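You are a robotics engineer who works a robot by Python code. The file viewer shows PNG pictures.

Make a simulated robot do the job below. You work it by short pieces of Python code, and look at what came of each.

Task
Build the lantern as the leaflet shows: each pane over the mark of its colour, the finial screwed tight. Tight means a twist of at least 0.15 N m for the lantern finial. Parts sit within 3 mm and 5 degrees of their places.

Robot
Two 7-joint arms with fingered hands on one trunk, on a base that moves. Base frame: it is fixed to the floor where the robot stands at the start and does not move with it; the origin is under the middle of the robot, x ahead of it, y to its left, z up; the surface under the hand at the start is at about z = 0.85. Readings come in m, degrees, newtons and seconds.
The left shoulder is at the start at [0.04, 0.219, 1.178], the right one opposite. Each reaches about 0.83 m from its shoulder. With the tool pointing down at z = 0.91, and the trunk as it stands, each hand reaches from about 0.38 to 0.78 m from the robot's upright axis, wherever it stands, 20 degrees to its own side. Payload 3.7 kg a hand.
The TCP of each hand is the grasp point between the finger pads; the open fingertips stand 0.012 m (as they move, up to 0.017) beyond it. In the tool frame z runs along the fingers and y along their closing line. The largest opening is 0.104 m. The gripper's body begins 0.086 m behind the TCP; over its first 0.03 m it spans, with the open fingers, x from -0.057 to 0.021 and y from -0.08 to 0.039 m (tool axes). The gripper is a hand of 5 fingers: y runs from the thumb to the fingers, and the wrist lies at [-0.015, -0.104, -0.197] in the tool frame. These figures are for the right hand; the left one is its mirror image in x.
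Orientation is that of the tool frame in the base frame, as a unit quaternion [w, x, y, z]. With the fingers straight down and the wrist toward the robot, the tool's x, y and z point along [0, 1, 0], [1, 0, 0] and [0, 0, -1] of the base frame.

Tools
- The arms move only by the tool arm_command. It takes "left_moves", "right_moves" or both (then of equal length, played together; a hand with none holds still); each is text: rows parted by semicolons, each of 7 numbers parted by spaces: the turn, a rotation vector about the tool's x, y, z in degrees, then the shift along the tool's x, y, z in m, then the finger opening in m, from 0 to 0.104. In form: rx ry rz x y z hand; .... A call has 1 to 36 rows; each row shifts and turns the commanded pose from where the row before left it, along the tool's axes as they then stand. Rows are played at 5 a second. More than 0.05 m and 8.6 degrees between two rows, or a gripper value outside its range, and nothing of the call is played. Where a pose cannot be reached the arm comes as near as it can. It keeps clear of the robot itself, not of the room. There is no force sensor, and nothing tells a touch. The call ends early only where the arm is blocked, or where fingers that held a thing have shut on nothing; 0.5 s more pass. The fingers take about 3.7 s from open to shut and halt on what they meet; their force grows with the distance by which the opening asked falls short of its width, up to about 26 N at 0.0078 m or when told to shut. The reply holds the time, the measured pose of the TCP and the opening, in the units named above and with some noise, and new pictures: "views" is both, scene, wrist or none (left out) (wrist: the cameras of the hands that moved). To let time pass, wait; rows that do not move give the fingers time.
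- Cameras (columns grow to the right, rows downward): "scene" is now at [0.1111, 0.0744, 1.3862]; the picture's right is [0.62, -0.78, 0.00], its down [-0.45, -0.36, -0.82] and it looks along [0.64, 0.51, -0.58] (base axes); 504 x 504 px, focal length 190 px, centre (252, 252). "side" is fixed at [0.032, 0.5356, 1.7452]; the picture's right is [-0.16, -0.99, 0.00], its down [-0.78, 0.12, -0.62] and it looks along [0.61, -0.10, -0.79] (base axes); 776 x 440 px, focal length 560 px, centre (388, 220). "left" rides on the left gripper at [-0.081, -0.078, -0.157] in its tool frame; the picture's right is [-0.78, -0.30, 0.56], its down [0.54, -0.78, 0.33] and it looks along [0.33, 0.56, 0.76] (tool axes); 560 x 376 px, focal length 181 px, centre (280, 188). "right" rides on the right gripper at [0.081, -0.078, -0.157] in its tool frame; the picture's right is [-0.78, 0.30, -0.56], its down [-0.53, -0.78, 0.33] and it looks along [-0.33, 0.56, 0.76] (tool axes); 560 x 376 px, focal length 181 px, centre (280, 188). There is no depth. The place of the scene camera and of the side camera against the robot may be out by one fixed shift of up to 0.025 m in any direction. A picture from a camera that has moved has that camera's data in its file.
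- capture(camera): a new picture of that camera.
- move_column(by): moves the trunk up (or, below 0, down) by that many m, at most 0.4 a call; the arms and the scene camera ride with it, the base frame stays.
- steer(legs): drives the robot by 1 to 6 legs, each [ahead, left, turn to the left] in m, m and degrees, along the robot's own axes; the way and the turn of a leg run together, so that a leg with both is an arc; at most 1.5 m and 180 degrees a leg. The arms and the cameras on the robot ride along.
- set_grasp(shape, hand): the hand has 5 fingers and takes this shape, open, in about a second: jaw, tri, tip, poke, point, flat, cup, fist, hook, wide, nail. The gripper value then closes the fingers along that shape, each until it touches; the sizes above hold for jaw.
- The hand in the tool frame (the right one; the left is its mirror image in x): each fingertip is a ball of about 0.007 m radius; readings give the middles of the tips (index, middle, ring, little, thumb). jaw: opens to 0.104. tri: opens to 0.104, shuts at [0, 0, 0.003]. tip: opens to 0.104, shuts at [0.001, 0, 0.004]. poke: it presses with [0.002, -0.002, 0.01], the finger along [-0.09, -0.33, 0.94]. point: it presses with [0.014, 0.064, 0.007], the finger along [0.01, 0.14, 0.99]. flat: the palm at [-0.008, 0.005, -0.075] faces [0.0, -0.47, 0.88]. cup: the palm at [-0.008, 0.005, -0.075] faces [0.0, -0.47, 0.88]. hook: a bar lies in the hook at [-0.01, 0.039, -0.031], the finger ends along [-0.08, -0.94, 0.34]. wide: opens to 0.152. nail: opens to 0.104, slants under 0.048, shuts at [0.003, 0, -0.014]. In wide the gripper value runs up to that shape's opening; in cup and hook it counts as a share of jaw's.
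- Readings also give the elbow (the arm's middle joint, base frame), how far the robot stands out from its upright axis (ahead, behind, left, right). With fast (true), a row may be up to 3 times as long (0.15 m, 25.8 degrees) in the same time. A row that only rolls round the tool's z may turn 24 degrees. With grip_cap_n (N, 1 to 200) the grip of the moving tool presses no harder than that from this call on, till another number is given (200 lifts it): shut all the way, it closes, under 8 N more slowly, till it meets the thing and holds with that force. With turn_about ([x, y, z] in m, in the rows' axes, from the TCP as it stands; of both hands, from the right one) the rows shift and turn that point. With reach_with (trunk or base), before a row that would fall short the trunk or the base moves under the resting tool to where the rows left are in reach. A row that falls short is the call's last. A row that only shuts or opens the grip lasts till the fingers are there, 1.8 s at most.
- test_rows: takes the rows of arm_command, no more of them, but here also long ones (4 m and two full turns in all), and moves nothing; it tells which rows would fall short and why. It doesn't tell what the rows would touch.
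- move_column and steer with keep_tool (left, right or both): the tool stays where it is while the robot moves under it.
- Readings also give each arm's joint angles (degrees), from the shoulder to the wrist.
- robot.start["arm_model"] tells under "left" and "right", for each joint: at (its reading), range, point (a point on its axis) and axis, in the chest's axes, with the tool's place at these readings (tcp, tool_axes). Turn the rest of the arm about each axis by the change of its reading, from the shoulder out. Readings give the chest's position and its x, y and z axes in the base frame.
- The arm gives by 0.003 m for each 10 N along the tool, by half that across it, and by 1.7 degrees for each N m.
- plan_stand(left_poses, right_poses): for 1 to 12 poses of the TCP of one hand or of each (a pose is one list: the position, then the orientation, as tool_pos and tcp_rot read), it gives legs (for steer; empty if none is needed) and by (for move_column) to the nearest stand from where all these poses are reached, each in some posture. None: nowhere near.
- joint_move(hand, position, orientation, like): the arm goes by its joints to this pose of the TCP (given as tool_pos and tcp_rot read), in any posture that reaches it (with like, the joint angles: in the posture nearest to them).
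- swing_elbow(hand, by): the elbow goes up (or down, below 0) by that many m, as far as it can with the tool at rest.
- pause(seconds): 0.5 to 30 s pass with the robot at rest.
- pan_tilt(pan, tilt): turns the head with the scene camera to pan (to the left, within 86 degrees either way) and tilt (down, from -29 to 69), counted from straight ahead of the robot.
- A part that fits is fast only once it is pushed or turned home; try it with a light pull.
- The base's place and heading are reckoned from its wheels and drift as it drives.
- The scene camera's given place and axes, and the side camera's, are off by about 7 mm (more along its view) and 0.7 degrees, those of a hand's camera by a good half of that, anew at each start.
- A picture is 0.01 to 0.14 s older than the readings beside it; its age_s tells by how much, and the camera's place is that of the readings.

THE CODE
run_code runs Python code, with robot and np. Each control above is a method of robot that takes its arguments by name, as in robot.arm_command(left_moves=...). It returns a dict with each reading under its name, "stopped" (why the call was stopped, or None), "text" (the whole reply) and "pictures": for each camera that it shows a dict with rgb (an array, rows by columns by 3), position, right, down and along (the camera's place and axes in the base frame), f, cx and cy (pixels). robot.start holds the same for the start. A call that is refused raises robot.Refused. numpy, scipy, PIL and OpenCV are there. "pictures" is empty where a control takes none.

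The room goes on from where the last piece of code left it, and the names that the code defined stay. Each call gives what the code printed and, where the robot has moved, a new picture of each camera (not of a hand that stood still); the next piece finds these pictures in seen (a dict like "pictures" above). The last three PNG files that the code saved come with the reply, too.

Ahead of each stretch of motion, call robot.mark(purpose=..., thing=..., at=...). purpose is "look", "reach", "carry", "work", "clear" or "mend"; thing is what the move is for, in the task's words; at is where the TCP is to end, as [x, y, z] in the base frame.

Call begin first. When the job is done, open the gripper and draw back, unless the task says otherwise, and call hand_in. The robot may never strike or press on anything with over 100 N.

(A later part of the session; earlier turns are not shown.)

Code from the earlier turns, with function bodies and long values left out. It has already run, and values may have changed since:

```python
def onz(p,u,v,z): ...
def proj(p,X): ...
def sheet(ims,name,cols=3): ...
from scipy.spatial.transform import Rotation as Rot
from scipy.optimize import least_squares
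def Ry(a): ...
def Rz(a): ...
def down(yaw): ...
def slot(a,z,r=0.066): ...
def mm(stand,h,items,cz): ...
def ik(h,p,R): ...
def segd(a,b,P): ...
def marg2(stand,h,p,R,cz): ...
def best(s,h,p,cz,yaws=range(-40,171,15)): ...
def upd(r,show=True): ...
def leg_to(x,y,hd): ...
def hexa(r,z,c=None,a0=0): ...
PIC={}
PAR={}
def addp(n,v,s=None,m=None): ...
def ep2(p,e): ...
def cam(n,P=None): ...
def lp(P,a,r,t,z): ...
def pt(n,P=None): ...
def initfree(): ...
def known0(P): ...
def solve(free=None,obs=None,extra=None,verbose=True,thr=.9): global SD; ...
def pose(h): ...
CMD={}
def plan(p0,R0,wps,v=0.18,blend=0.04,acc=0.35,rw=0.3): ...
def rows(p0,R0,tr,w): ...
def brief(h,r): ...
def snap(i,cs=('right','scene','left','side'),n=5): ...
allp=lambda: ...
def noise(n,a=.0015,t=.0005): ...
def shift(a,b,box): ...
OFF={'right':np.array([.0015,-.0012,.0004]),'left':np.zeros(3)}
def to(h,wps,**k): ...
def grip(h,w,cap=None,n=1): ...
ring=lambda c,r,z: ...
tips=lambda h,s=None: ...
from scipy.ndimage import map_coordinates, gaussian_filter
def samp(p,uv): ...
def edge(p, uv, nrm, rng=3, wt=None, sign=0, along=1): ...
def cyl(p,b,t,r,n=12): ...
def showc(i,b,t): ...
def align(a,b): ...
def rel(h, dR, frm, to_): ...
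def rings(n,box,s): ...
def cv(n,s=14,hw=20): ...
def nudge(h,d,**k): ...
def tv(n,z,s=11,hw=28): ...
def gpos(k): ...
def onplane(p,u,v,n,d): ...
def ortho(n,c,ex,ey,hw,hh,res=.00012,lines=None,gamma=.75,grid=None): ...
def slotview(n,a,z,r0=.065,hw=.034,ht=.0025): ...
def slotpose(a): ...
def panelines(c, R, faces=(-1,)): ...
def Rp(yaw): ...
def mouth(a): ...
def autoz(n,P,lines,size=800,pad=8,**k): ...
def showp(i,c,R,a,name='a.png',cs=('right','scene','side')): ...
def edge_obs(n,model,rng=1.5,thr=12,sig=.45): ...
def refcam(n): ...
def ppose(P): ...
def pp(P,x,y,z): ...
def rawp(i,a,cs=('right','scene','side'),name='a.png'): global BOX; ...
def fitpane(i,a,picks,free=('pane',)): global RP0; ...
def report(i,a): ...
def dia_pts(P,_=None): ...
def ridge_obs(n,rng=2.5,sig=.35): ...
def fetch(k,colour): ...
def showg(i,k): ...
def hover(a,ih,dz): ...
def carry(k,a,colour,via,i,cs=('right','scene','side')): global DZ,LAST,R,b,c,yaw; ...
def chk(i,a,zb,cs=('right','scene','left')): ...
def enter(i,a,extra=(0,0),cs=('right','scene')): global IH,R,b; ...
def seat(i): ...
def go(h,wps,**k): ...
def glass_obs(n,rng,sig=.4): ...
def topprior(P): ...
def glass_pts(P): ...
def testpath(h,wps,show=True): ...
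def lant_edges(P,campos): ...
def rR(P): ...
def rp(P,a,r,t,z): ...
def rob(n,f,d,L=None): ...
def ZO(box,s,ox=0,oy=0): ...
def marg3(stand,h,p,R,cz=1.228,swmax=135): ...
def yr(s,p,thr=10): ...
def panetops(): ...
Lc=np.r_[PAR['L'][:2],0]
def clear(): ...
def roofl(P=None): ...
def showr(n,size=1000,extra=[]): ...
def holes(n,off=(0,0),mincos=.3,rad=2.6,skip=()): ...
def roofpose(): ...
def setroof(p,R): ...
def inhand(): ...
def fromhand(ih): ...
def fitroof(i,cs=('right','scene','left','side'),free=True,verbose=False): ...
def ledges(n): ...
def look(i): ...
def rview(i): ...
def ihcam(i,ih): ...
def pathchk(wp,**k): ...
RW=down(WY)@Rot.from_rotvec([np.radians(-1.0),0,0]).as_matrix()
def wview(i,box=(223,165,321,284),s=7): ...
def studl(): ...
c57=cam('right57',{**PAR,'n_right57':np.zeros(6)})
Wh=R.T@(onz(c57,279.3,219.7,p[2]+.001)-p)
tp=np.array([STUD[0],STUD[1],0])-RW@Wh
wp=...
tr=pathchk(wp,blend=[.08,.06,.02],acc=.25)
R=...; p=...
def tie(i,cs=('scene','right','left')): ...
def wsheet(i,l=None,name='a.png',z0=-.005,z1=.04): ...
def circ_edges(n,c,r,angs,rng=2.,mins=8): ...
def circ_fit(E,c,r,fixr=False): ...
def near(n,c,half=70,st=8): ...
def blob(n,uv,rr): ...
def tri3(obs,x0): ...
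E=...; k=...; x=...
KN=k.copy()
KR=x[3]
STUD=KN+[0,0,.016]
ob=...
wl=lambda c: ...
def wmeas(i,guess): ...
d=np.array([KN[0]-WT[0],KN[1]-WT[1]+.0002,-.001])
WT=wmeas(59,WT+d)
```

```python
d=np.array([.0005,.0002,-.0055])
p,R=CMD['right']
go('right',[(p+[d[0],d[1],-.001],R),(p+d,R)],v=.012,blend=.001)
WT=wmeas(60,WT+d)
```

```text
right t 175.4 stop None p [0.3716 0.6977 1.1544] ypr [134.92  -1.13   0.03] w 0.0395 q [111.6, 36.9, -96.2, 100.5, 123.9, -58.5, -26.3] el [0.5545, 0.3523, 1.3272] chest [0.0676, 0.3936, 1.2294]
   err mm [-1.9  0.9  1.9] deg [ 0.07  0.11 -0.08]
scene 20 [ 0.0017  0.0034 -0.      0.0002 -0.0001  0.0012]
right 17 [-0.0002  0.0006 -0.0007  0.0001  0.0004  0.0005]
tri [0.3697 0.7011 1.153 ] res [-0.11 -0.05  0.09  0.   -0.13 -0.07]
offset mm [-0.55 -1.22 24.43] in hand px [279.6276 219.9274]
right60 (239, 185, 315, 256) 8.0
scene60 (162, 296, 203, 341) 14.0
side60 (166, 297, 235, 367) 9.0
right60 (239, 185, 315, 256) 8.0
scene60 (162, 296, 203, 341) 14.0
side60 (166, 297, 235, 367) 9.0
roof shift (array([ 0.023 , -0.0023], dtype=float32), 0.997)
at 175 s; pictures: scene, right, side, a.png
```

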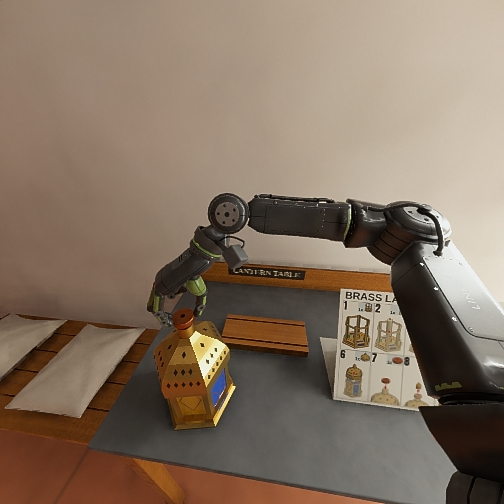

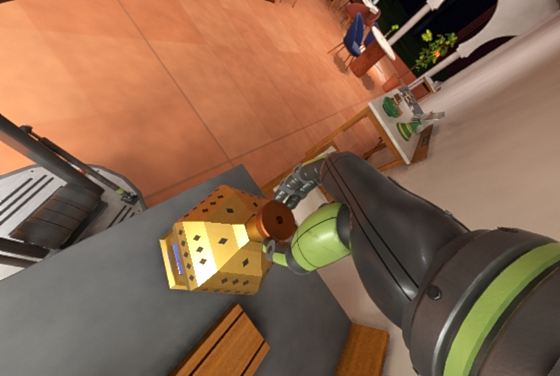

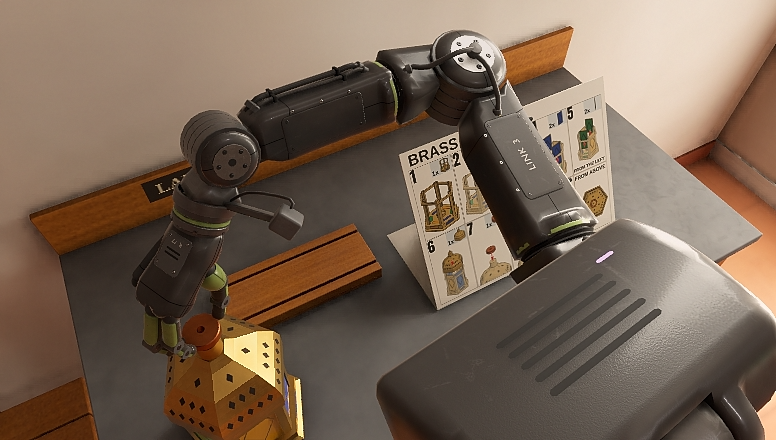

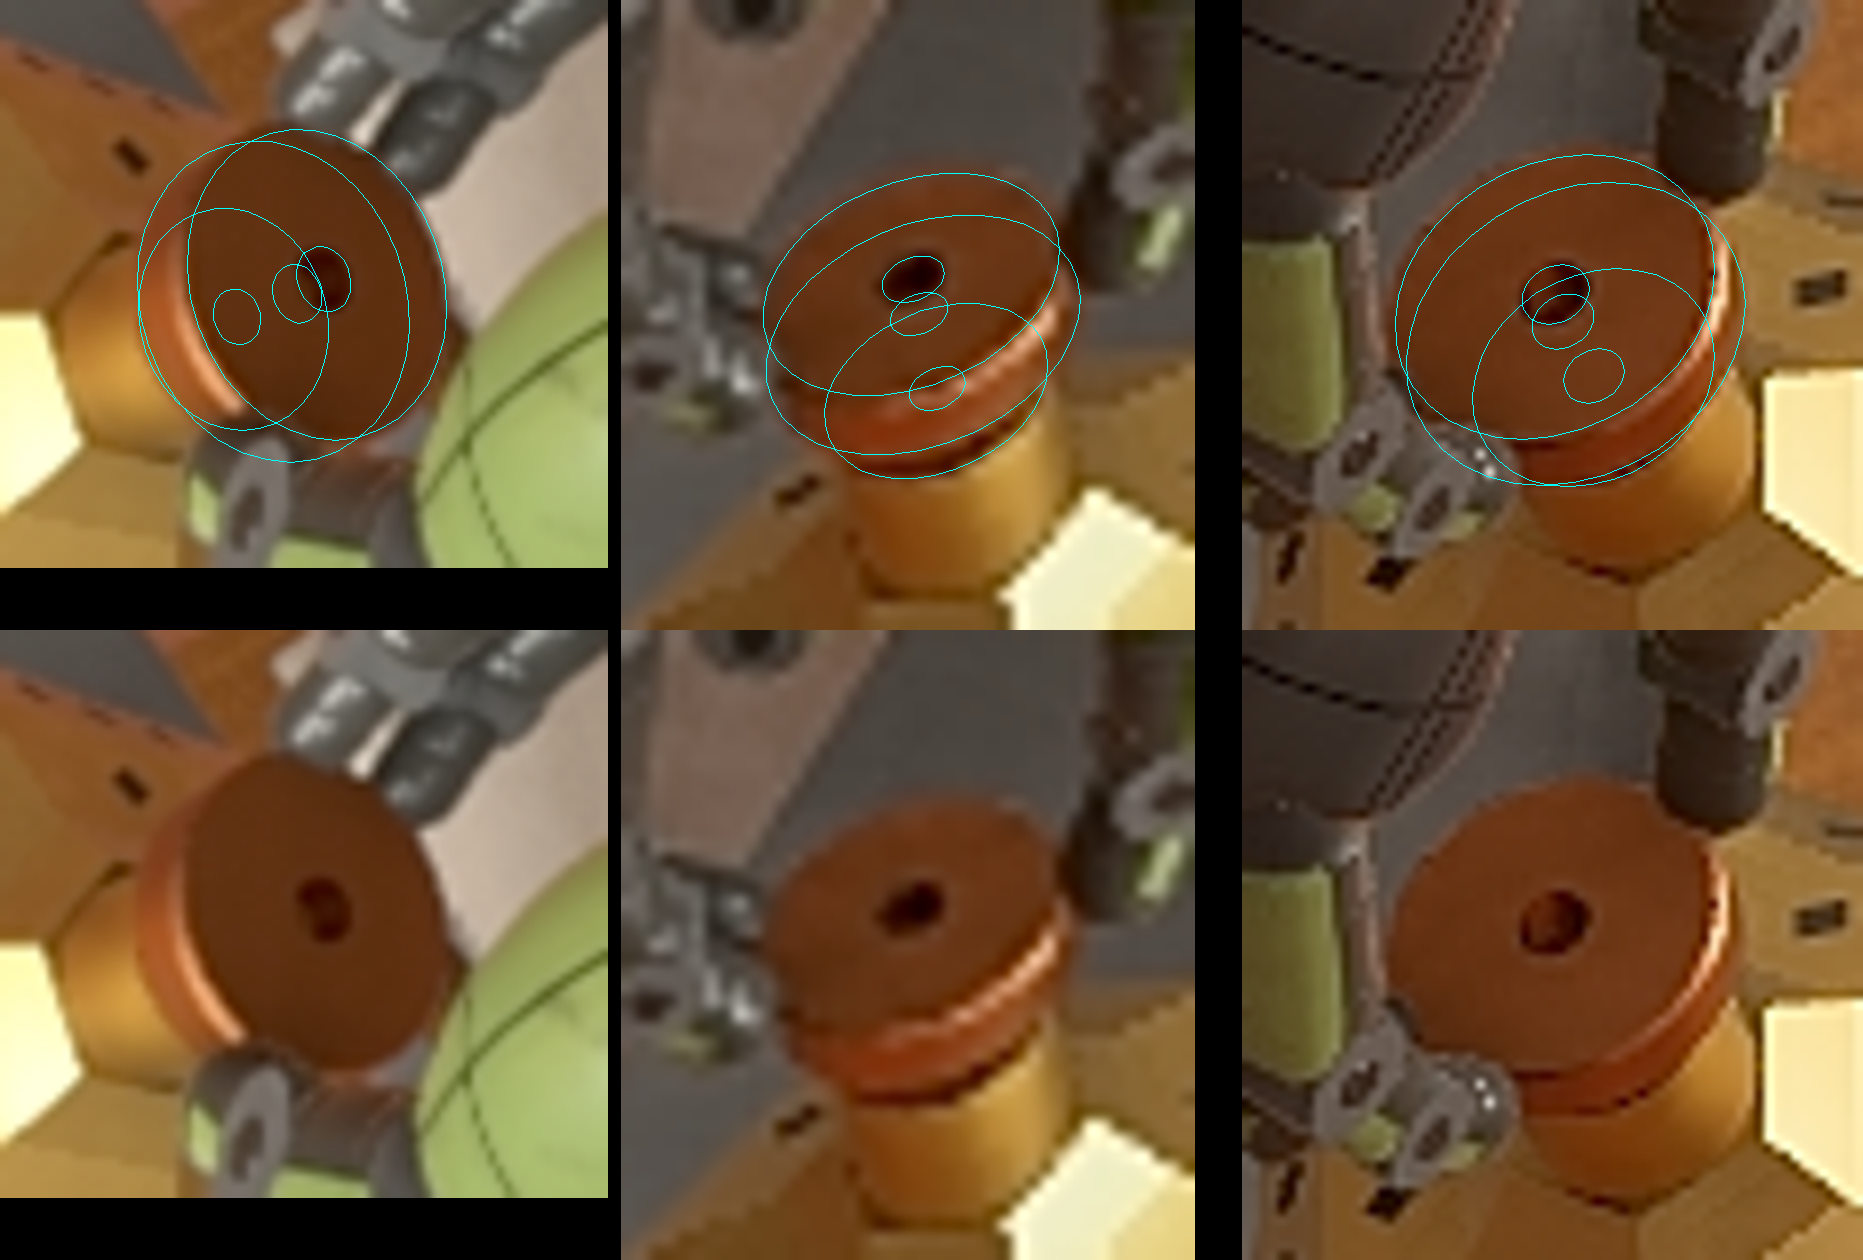

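```python
d=np.array([.0004,.0008,-.006])
p,R=CMD['right']
go('right',[(p+[d[0],d[1],-.001],R),(p+d,R)],v=.015,blend=.001)
WT=wmeas(61,WT+d)
```

```text
right t 176.3 stop None p [0.3731 0.6995 1.1476] ypr [134.82  -1.13   0.03] w 0.0394 q [110.9, 37.0, -96.4, 100.6, 123.4, -58.0, -26.5] el [0.5534, 0.3536, 1.3224] chest [0.0675, 0.3934, 1.2294]
   err mm [-0.8  1.9  1.1] deg [ 0.07  0.11 -0.18]
scene 20 [ 0.0018  0.0032 -0.      0.0002 -0.0001  0.0012]
right 16 [-0.0001  0.0001 -0.0007 -0.0002  0.0005  0.0007]
tri [0.371  0.7014 1.1464] res [ 0.12 -0.    0.15 -0.07  0.07  0.15]
offset mm [ 0.78 -0.94 17.77] in hand px [279.0201 220.2229]
right61 (241, 182, 319, 255) 8.0
scene61 (162, 296, 203, 341) 14.0
side61 (166, 297, 235, 367) 9.0
right61 (241, 182, 319, 255) 8.0
scene61 (162, 296, 203, 341) 14.0
side61 (166, 297, 235, 367) 9.0
roof shift (array([ 0.0137, -0.017 ], dtype=float32), 0.997)
at 176 s; pictures: scene, right, side, a.png
```

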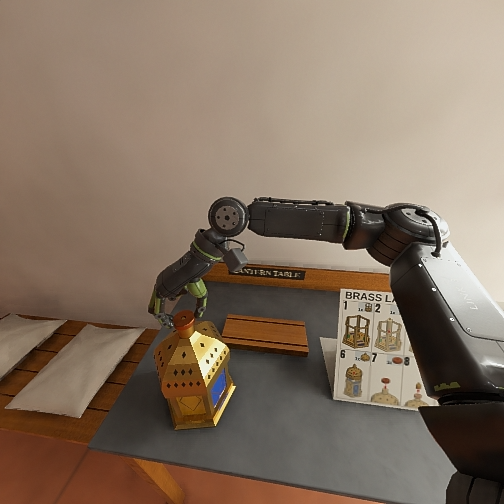

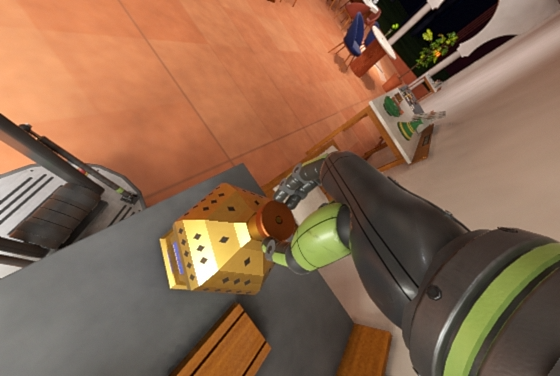

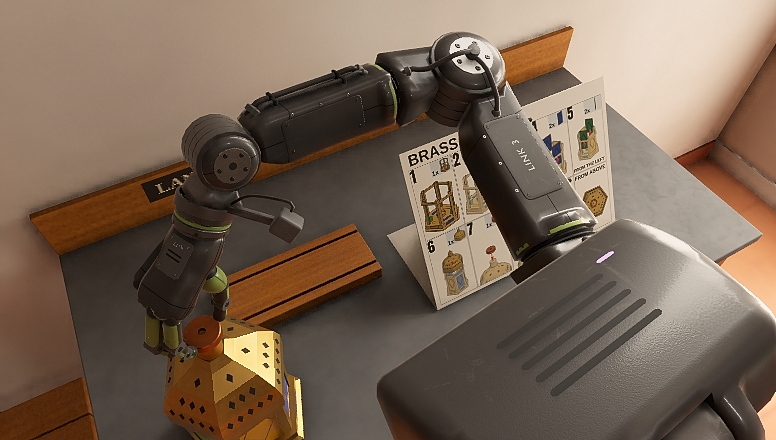

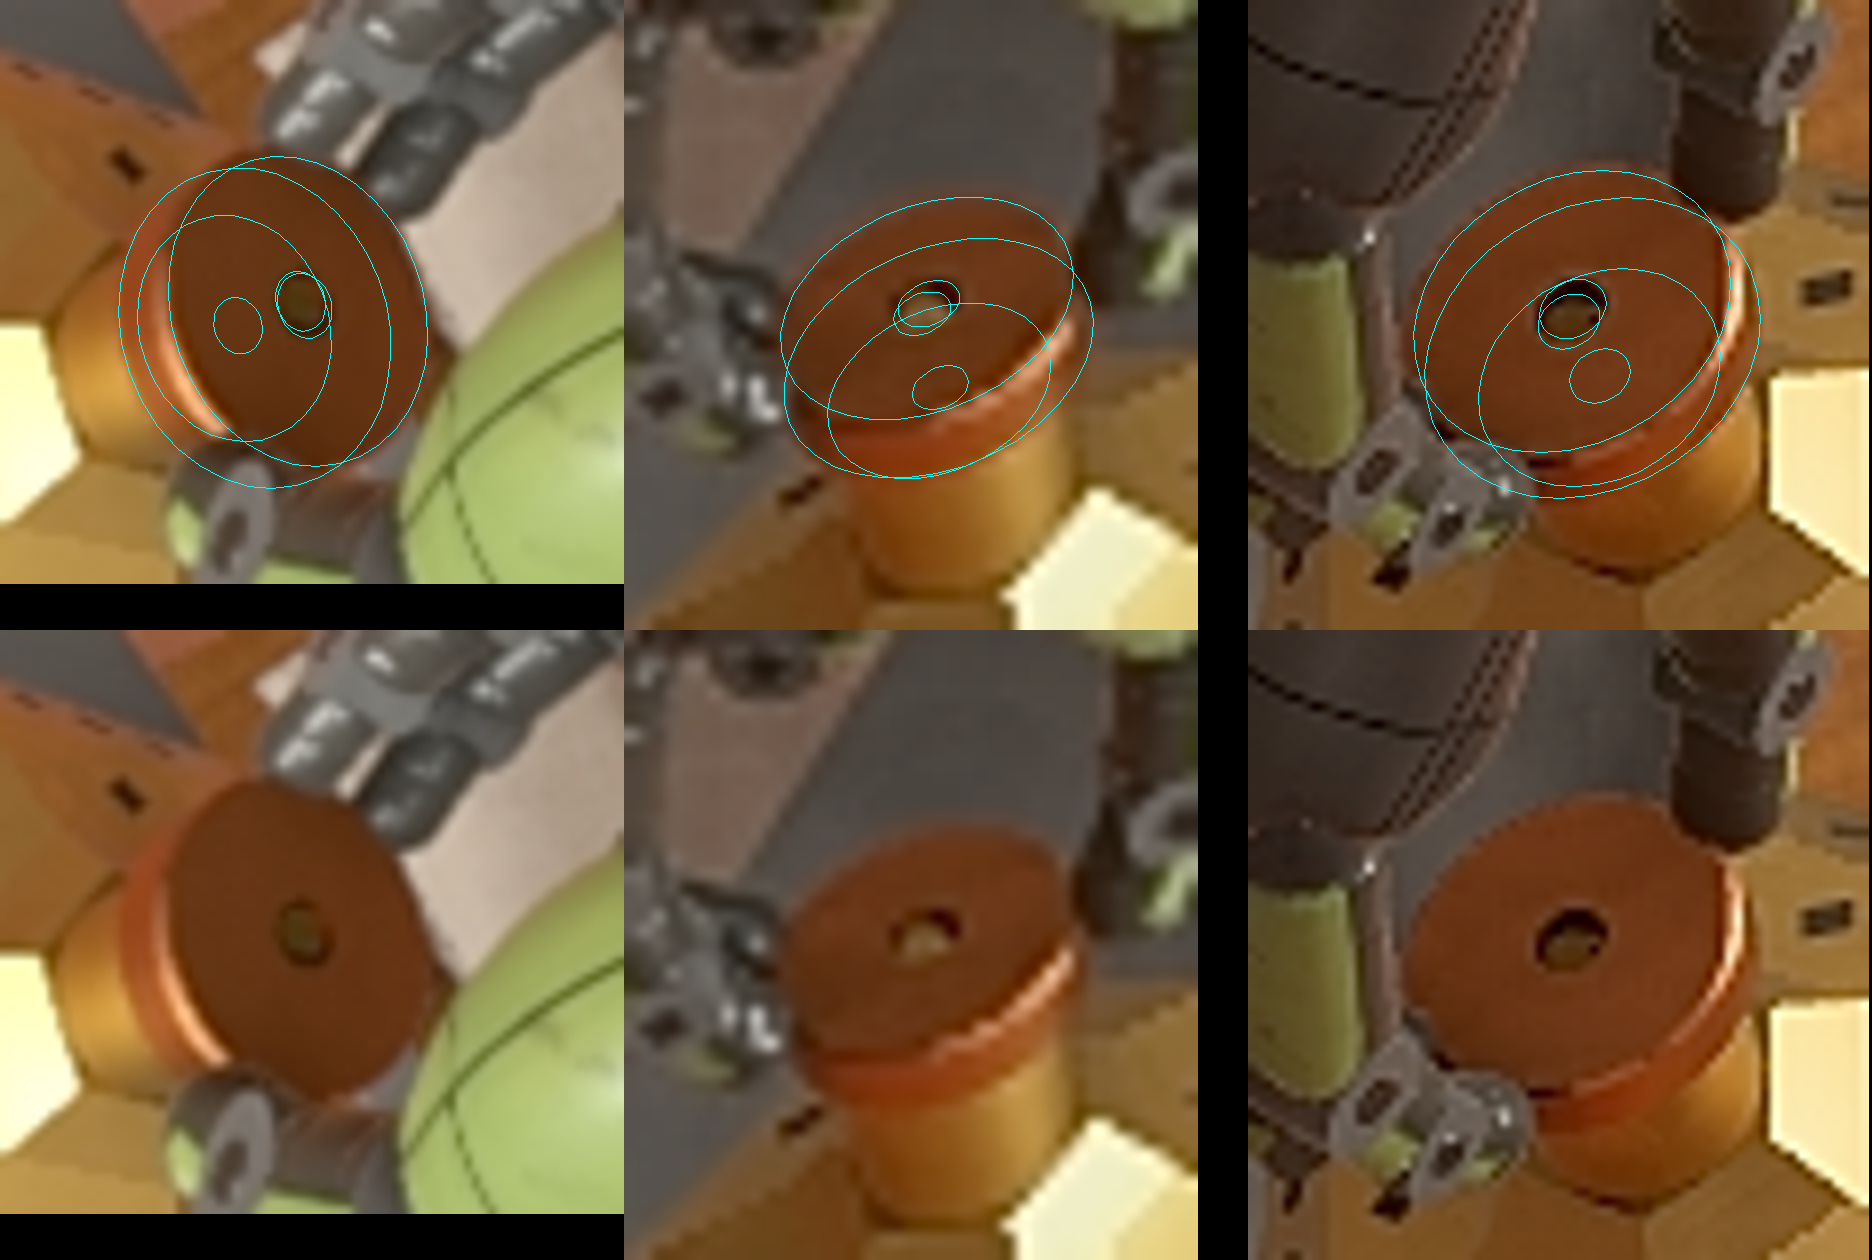

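```python
nudge('right',[-.0002,.0003,-.0085],v=.015)
look(62);tie(62,('scene','right'))
def wfit(i,g,cs=('right','scene','side')):
    # far rim of the top face and near rim of the underside
    for it in range(2):
        E=sum([circ_edges(c+str(i),g,.0215,near(c+str(i),g,45,6)+180,rng=1.5) for c in cs],[])
        cams={c+str(i):cam(c+str(i)) for c in cs}
        s=least_squares(lambda z:[(proj(cams[n],np.r_[g[:2],z]+.0215*np.array([np.cos(a),np.sin(a),0]))-uv)@nr/.25 for n,a,uv,nr in E],[g[2]],loss='soft_l1',x_scale='jac');g=np.r_[g[:2],s.x]
    print('top rim above knob',((g[2]-KN[2])*1000).round(2));return g
wfit(61,KN+[0,0,.0175]);g=wfit(62,KN+[0,0,.0115])
wsheet(62,wl(g));print('roof shift',shift('side57','side62',(170,385,272,425)))
```

```text
right t 177.3 stop None p [0.3722 0.6989 1.1395] ypr [134.82  -1.19  -0.12] w 0.0395 q [110.2, 37.1, -96.7, 101.3, 122.5, -57.1, -26.3] el [0.5569, 0.3533, 1.3202] chest [0.0673, 0.3933, 1.2294]
   err mm [-1.5  1.   1.5] deg [ 0.22  0.05 -0.18]
scene 20 [ 0.0017  0.0034  0.0001  0.0002 -0.0001  0.0012]
right 16 [-0.0004  0.0003 -0.0012 -0.      0.001   0.0004]
top rim above knob 16.73
top rim above knob 9.81
right62 (244, 180, 324, 255) 8.0
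scene62 (162, 296, 203, 341) 14.0
side62 (166, 297, 235, 367) 9.0
right62 (244, 180, 324, 255) 8.0
scene62 (162, 296, 203, 341) 14.0
side62 (166, 297, 235, 367) 9.0
roof shift (array([ 0.0068, -0.006 ], dtype=float32), 0.997)
at 177 s; pictures: scene, right, side, a.png
```

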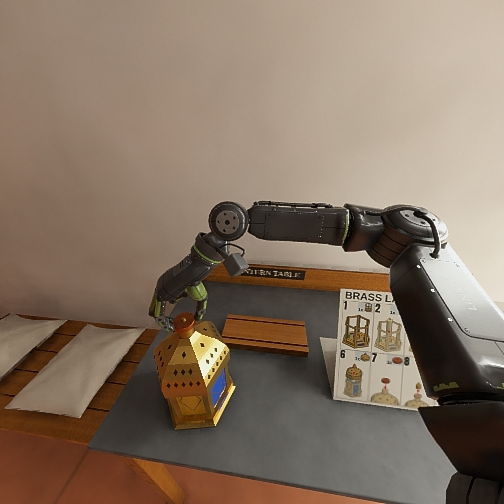

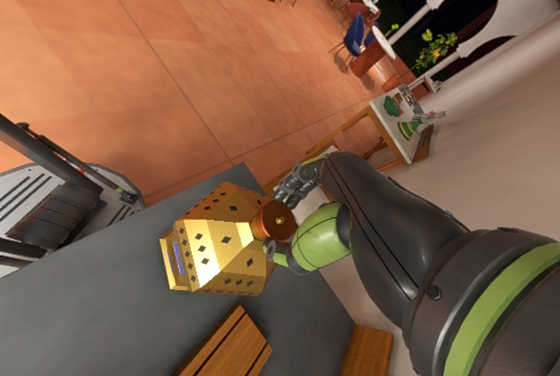

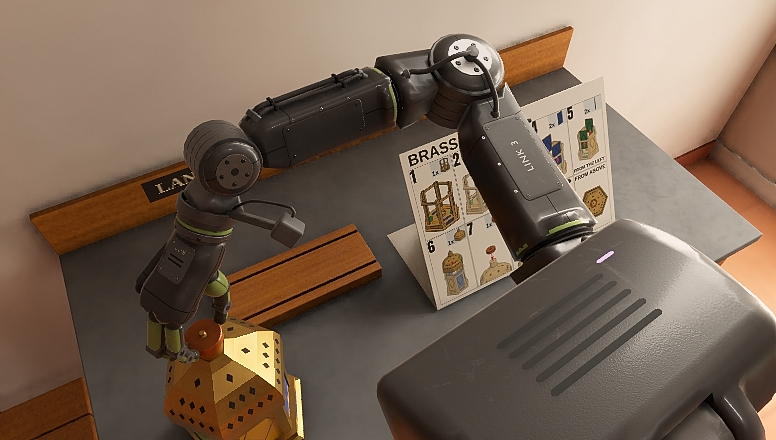

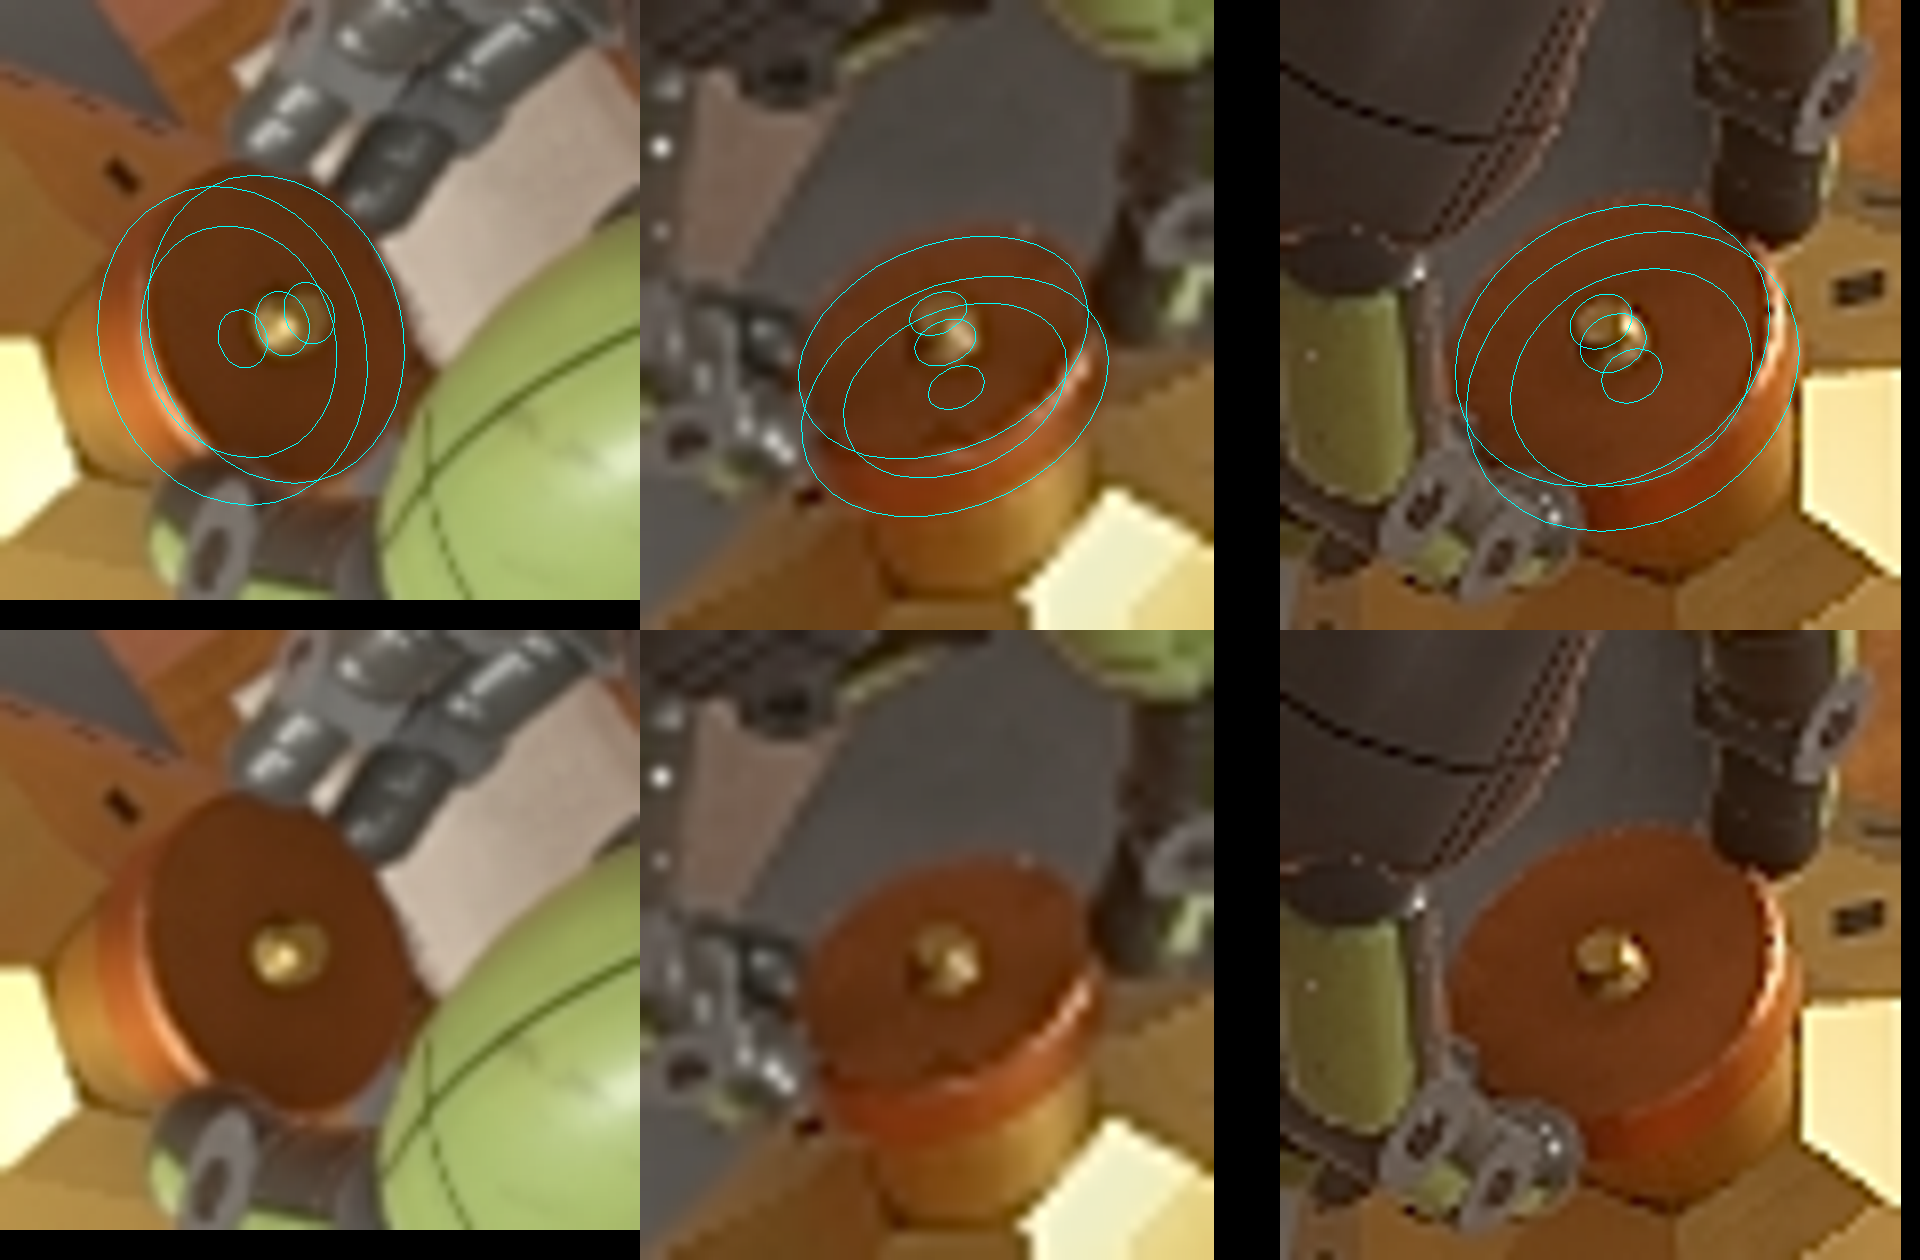

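```python
F=pt('fintip');Fm=F-[0,0,.02]
cand=[]
for n in PIC:
    try: p=cam(n)
    except Exception: continue
    d=Fm-p['position'];uv=proj(p,Fm)
    if d@p['along']>0 and 0<uv[0]<p['rgb'].shape[1]+10 and 0<uv[1]<p['rgb'].shape[0]+10 and (n.startswith('right') or n in('side0','scene0','scene54','scene57')): cand.append((round(p['f']/(d@p['along'])),n,uv.round()))
print(sorted(cand,key=lambda c:-c[0]))
fl=lambda F:[ring(F,.014,.854),ring(F,.0145,.876),[F-[0,0,.042],F]]
ns=[c[1] for c in sorted(cand,key=lambda c:-c[0]) if c[1] not in('right55','right56','scene57')][:6]
ims=[autoz(n,ring(F,.02,.85)+ring(F,.02,.90),None,size=600,gamma=.8,pad=3,pts=[F,F-[0,0,.042]]) for n in ns]
sheet(ims,'a.png',3)
```

```text
[(1703, 'right54', array([ 75., 382.])), (536, 'side0', array([618., 267.])), (494, 'right0', array([239., 224.])), (480, 'scene54', array([513., 467.])), (480, 'scene57', array([513., 468.])), (470, 'right41', array([412., 340.])), (469, 'right40', array([412., 340.])), (447, 'right42', array([400., 336.])), (421, 'right39', array([385., 329.])), (382, 'right20', array([447., 383.])), (344, 'scene0', array([355., 338.])), (323, 'right19', array([400., 367.])), (317, 'right18', array([394., 367.])), (267, 'right38', array([393., 286.])), (252, 'right36', array([384., 185.])), (237, 'right37', array([358., 195.])), (229, 'right32', array([384., 171.])), (224, 'right35', array([358., 196.])), (221, 'right34', array([356., 203.])), (206, 'right31', array([360., 182.])), (202, 'right30', array([355., 177.]))]
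right54 (-15, 326, 128, 476) 4.0
side0 (600, 247, 637, 287) 15.0
right0 (221, 208, 256, 239) 17.0
scene54 (487, 446, 540, 489) 11.0
right41 (391, 322, 434, 360) 13.5
right40 (391, 322, 434, 360) 13.5
at 177 s; pictures: a.png
```

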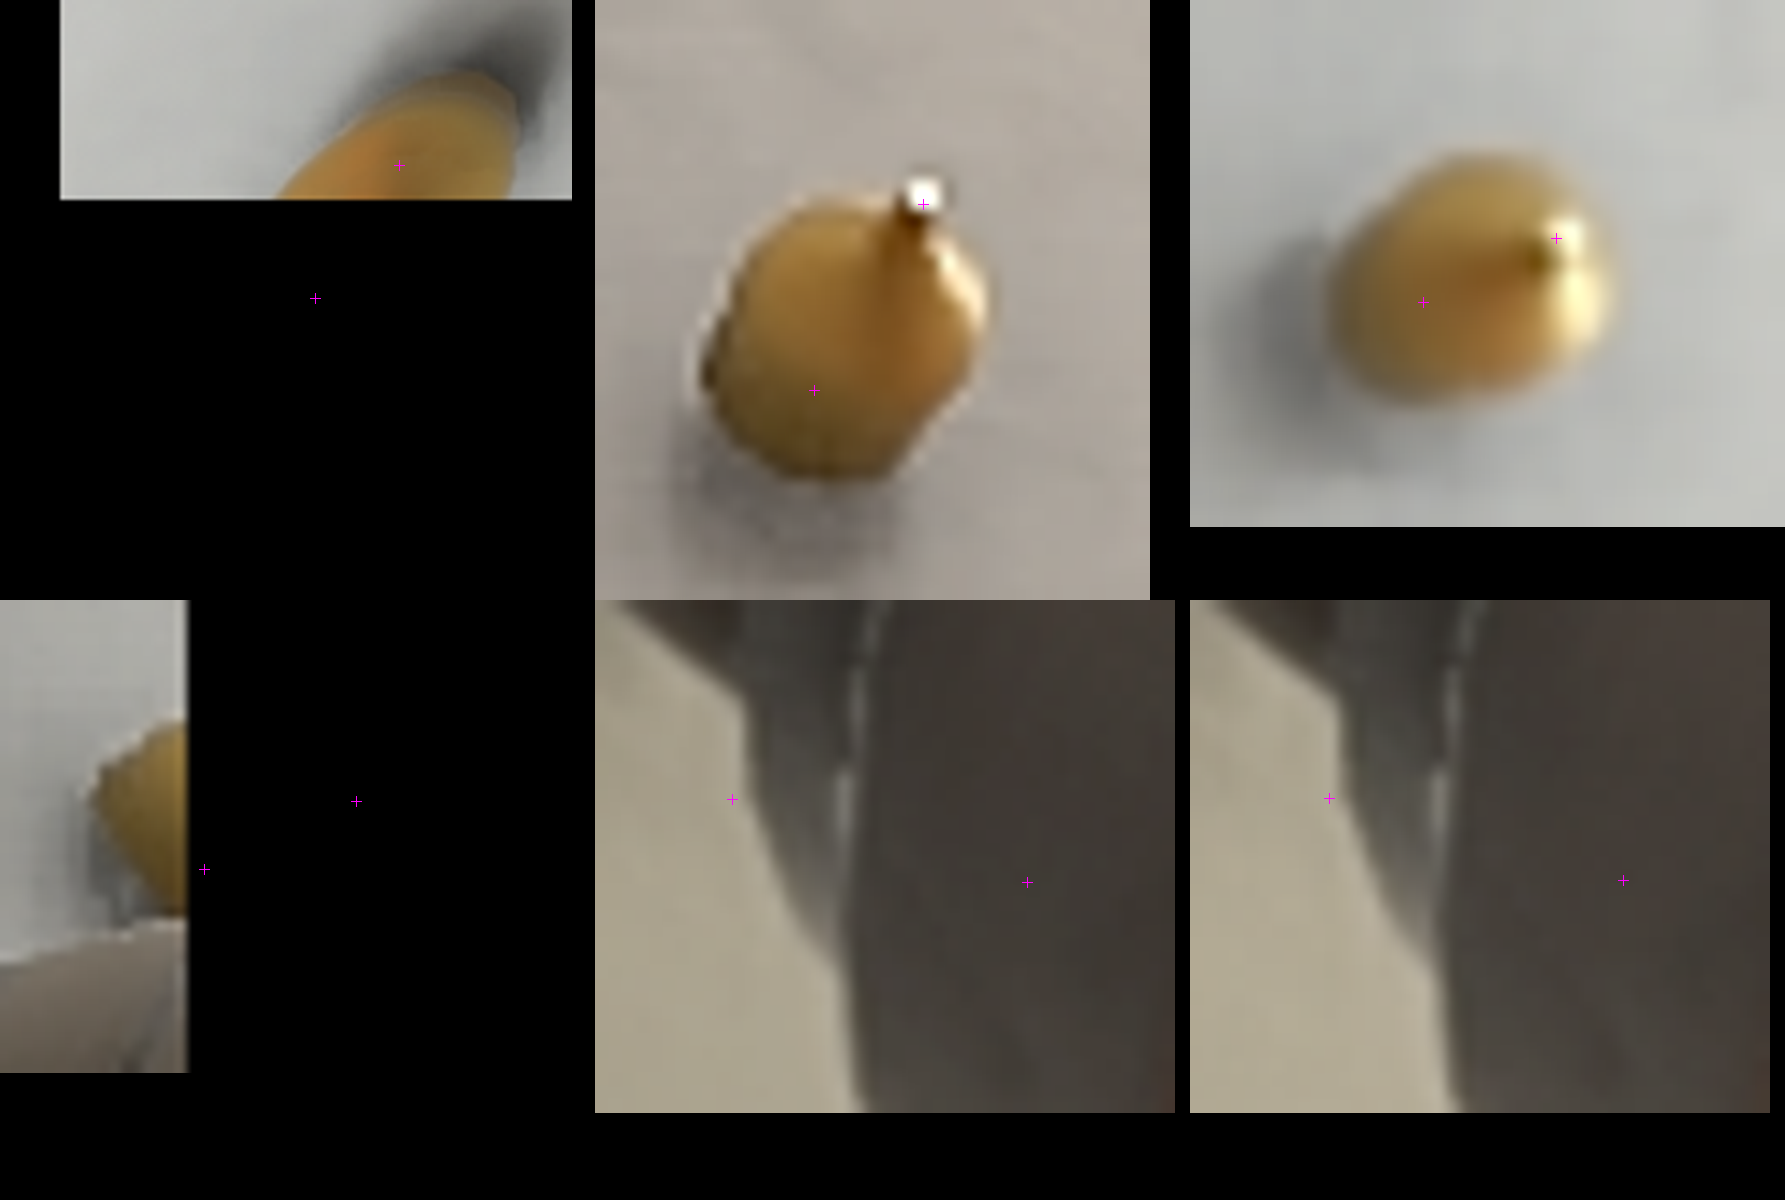

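```python
p0,R0=CMD['right'];PW=p0.copy()
TX=Rot.from_rotvec([np.radians(-1.0),0,0]).as_matrix()
for FY in (135,110):
    RF=down(FY)@TX
    wp=[(p0+[0,0,.04],R0),(np.array([.425,.57,1.155]),RW),(np.array([.452,.365,.985]),RW),(np.array([F[0],F[1],.955]),RF),(np.array([F[0],F[1],.917]),RF)]
    tr=pathchk(wp,blend=[.015,.08,.08,.035])
```

```text
26 rows; wrist-shoulder 0.282 leaflet 0.058 every row is in reach
26 rows; wrist-shoulder 0.282 leaflet 0.061 every row is in reach
at 177 s; pictures: scene, side
```

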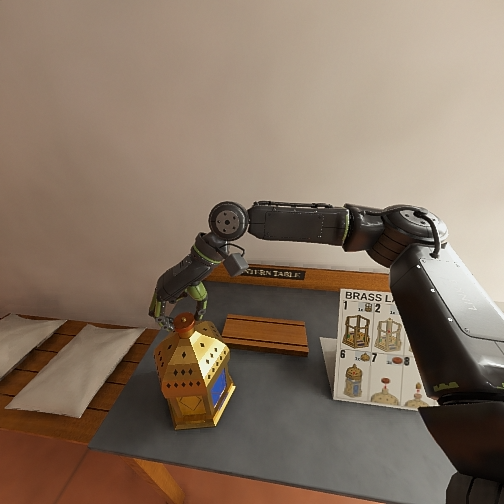

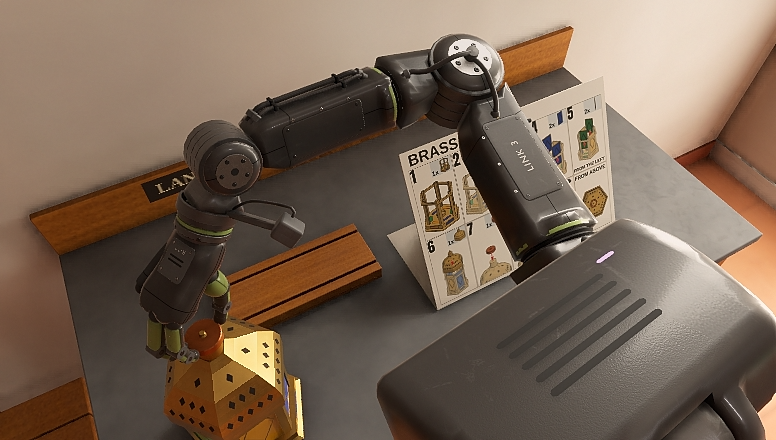

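```python
robot.mark(purpose='clear',thing='washer',at=[float(x) for x in PW+[0,0,.04]])
grip('right',.056)
robot.mark(purpose='reach',thing='finial',at=[float(F[0]),float(F[1]),.868])
FY=120;RF=down(FY)@TX;p0,R0=CMD['right']
wp=[(p0+[0,0,.04],R0),(np.array([.425,.57,1.155]),RW),(np.array([.452,.365,.985]),RW),(np.array([F[0]+.001,F[1]-.001,.955]),RF),(np.array([F[0]+.001,F[1]-.001,.912]),RF)]
go('right',wp,w=lambda i,n:.056 if i<8 else .046,blend=[.015,.08,.08,.035])
look(63);tie(63,('scene',))
ims=[autoz(n,ring(F,.035,.85)+ring(F,.035,.91),None,size=900,gamma=.8,pad=3,pts=[F,F-[0,0,.042]]) for n in ('right63',)]+[autoz(n,ring(KN,.03,KN[2]-.01)+ring(KN,.025,KN[2]+.022),None,size=600,gamma=.8,pad=3) for n in('scene63','side63','right63')]
sheet(ims,'a.png',2)
```

```text
right t 178.6 stop None p [0.3723 0.6995 1.1402] ypr [134.92  -1.13   0.03] w 0.0559 q [110.1, 37.1, -96.8, 101.3, 122.5, -57.1, -26.3] el [0.5568, 0.3539, 1.3166] chest [0.0674, 0.3933, 1.2294]
   err mm [-1.4  1.6  2.2] deg [ 0.07  0.11 -0.08]
   tips [[0.0093, 0.0351, 0.0039], [-0.0092, 0.0352, 0.0041], [-0.0251, -0.0076, -0.059], [-0.0356, -0.0084, -0.0627], [-0.0007, -0.0357, 0.0022]]
right t 185.0 stop None p [0.5177 0.0127 0.9112] ypr [120.02  -0.92  -0.13] w 0.0464 q [94.2, 133.8, -112.3, 80.1, 121.2, -93.4, -128.3] el [0.3095, -0.0342, 1.2042] chest [0.0674, 0.3885, 1.2265]
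   err mm [-1.4  1.1 -0.8] deg [-0.01 -0.15  0.02]
scene 21 [ 0.0012  0.0032 -0.      0.0002 -0.      0.0017]
right63 (223, 187, 307, 263) 10.5
scene63 (165, 303, 202, 342) 15.0
side63 (175, 308, 236, 369) 9.5
right63 (448, -1, 482, 38) 15.0
at 185 s; pictures: scene, right, left, side, a.png
```

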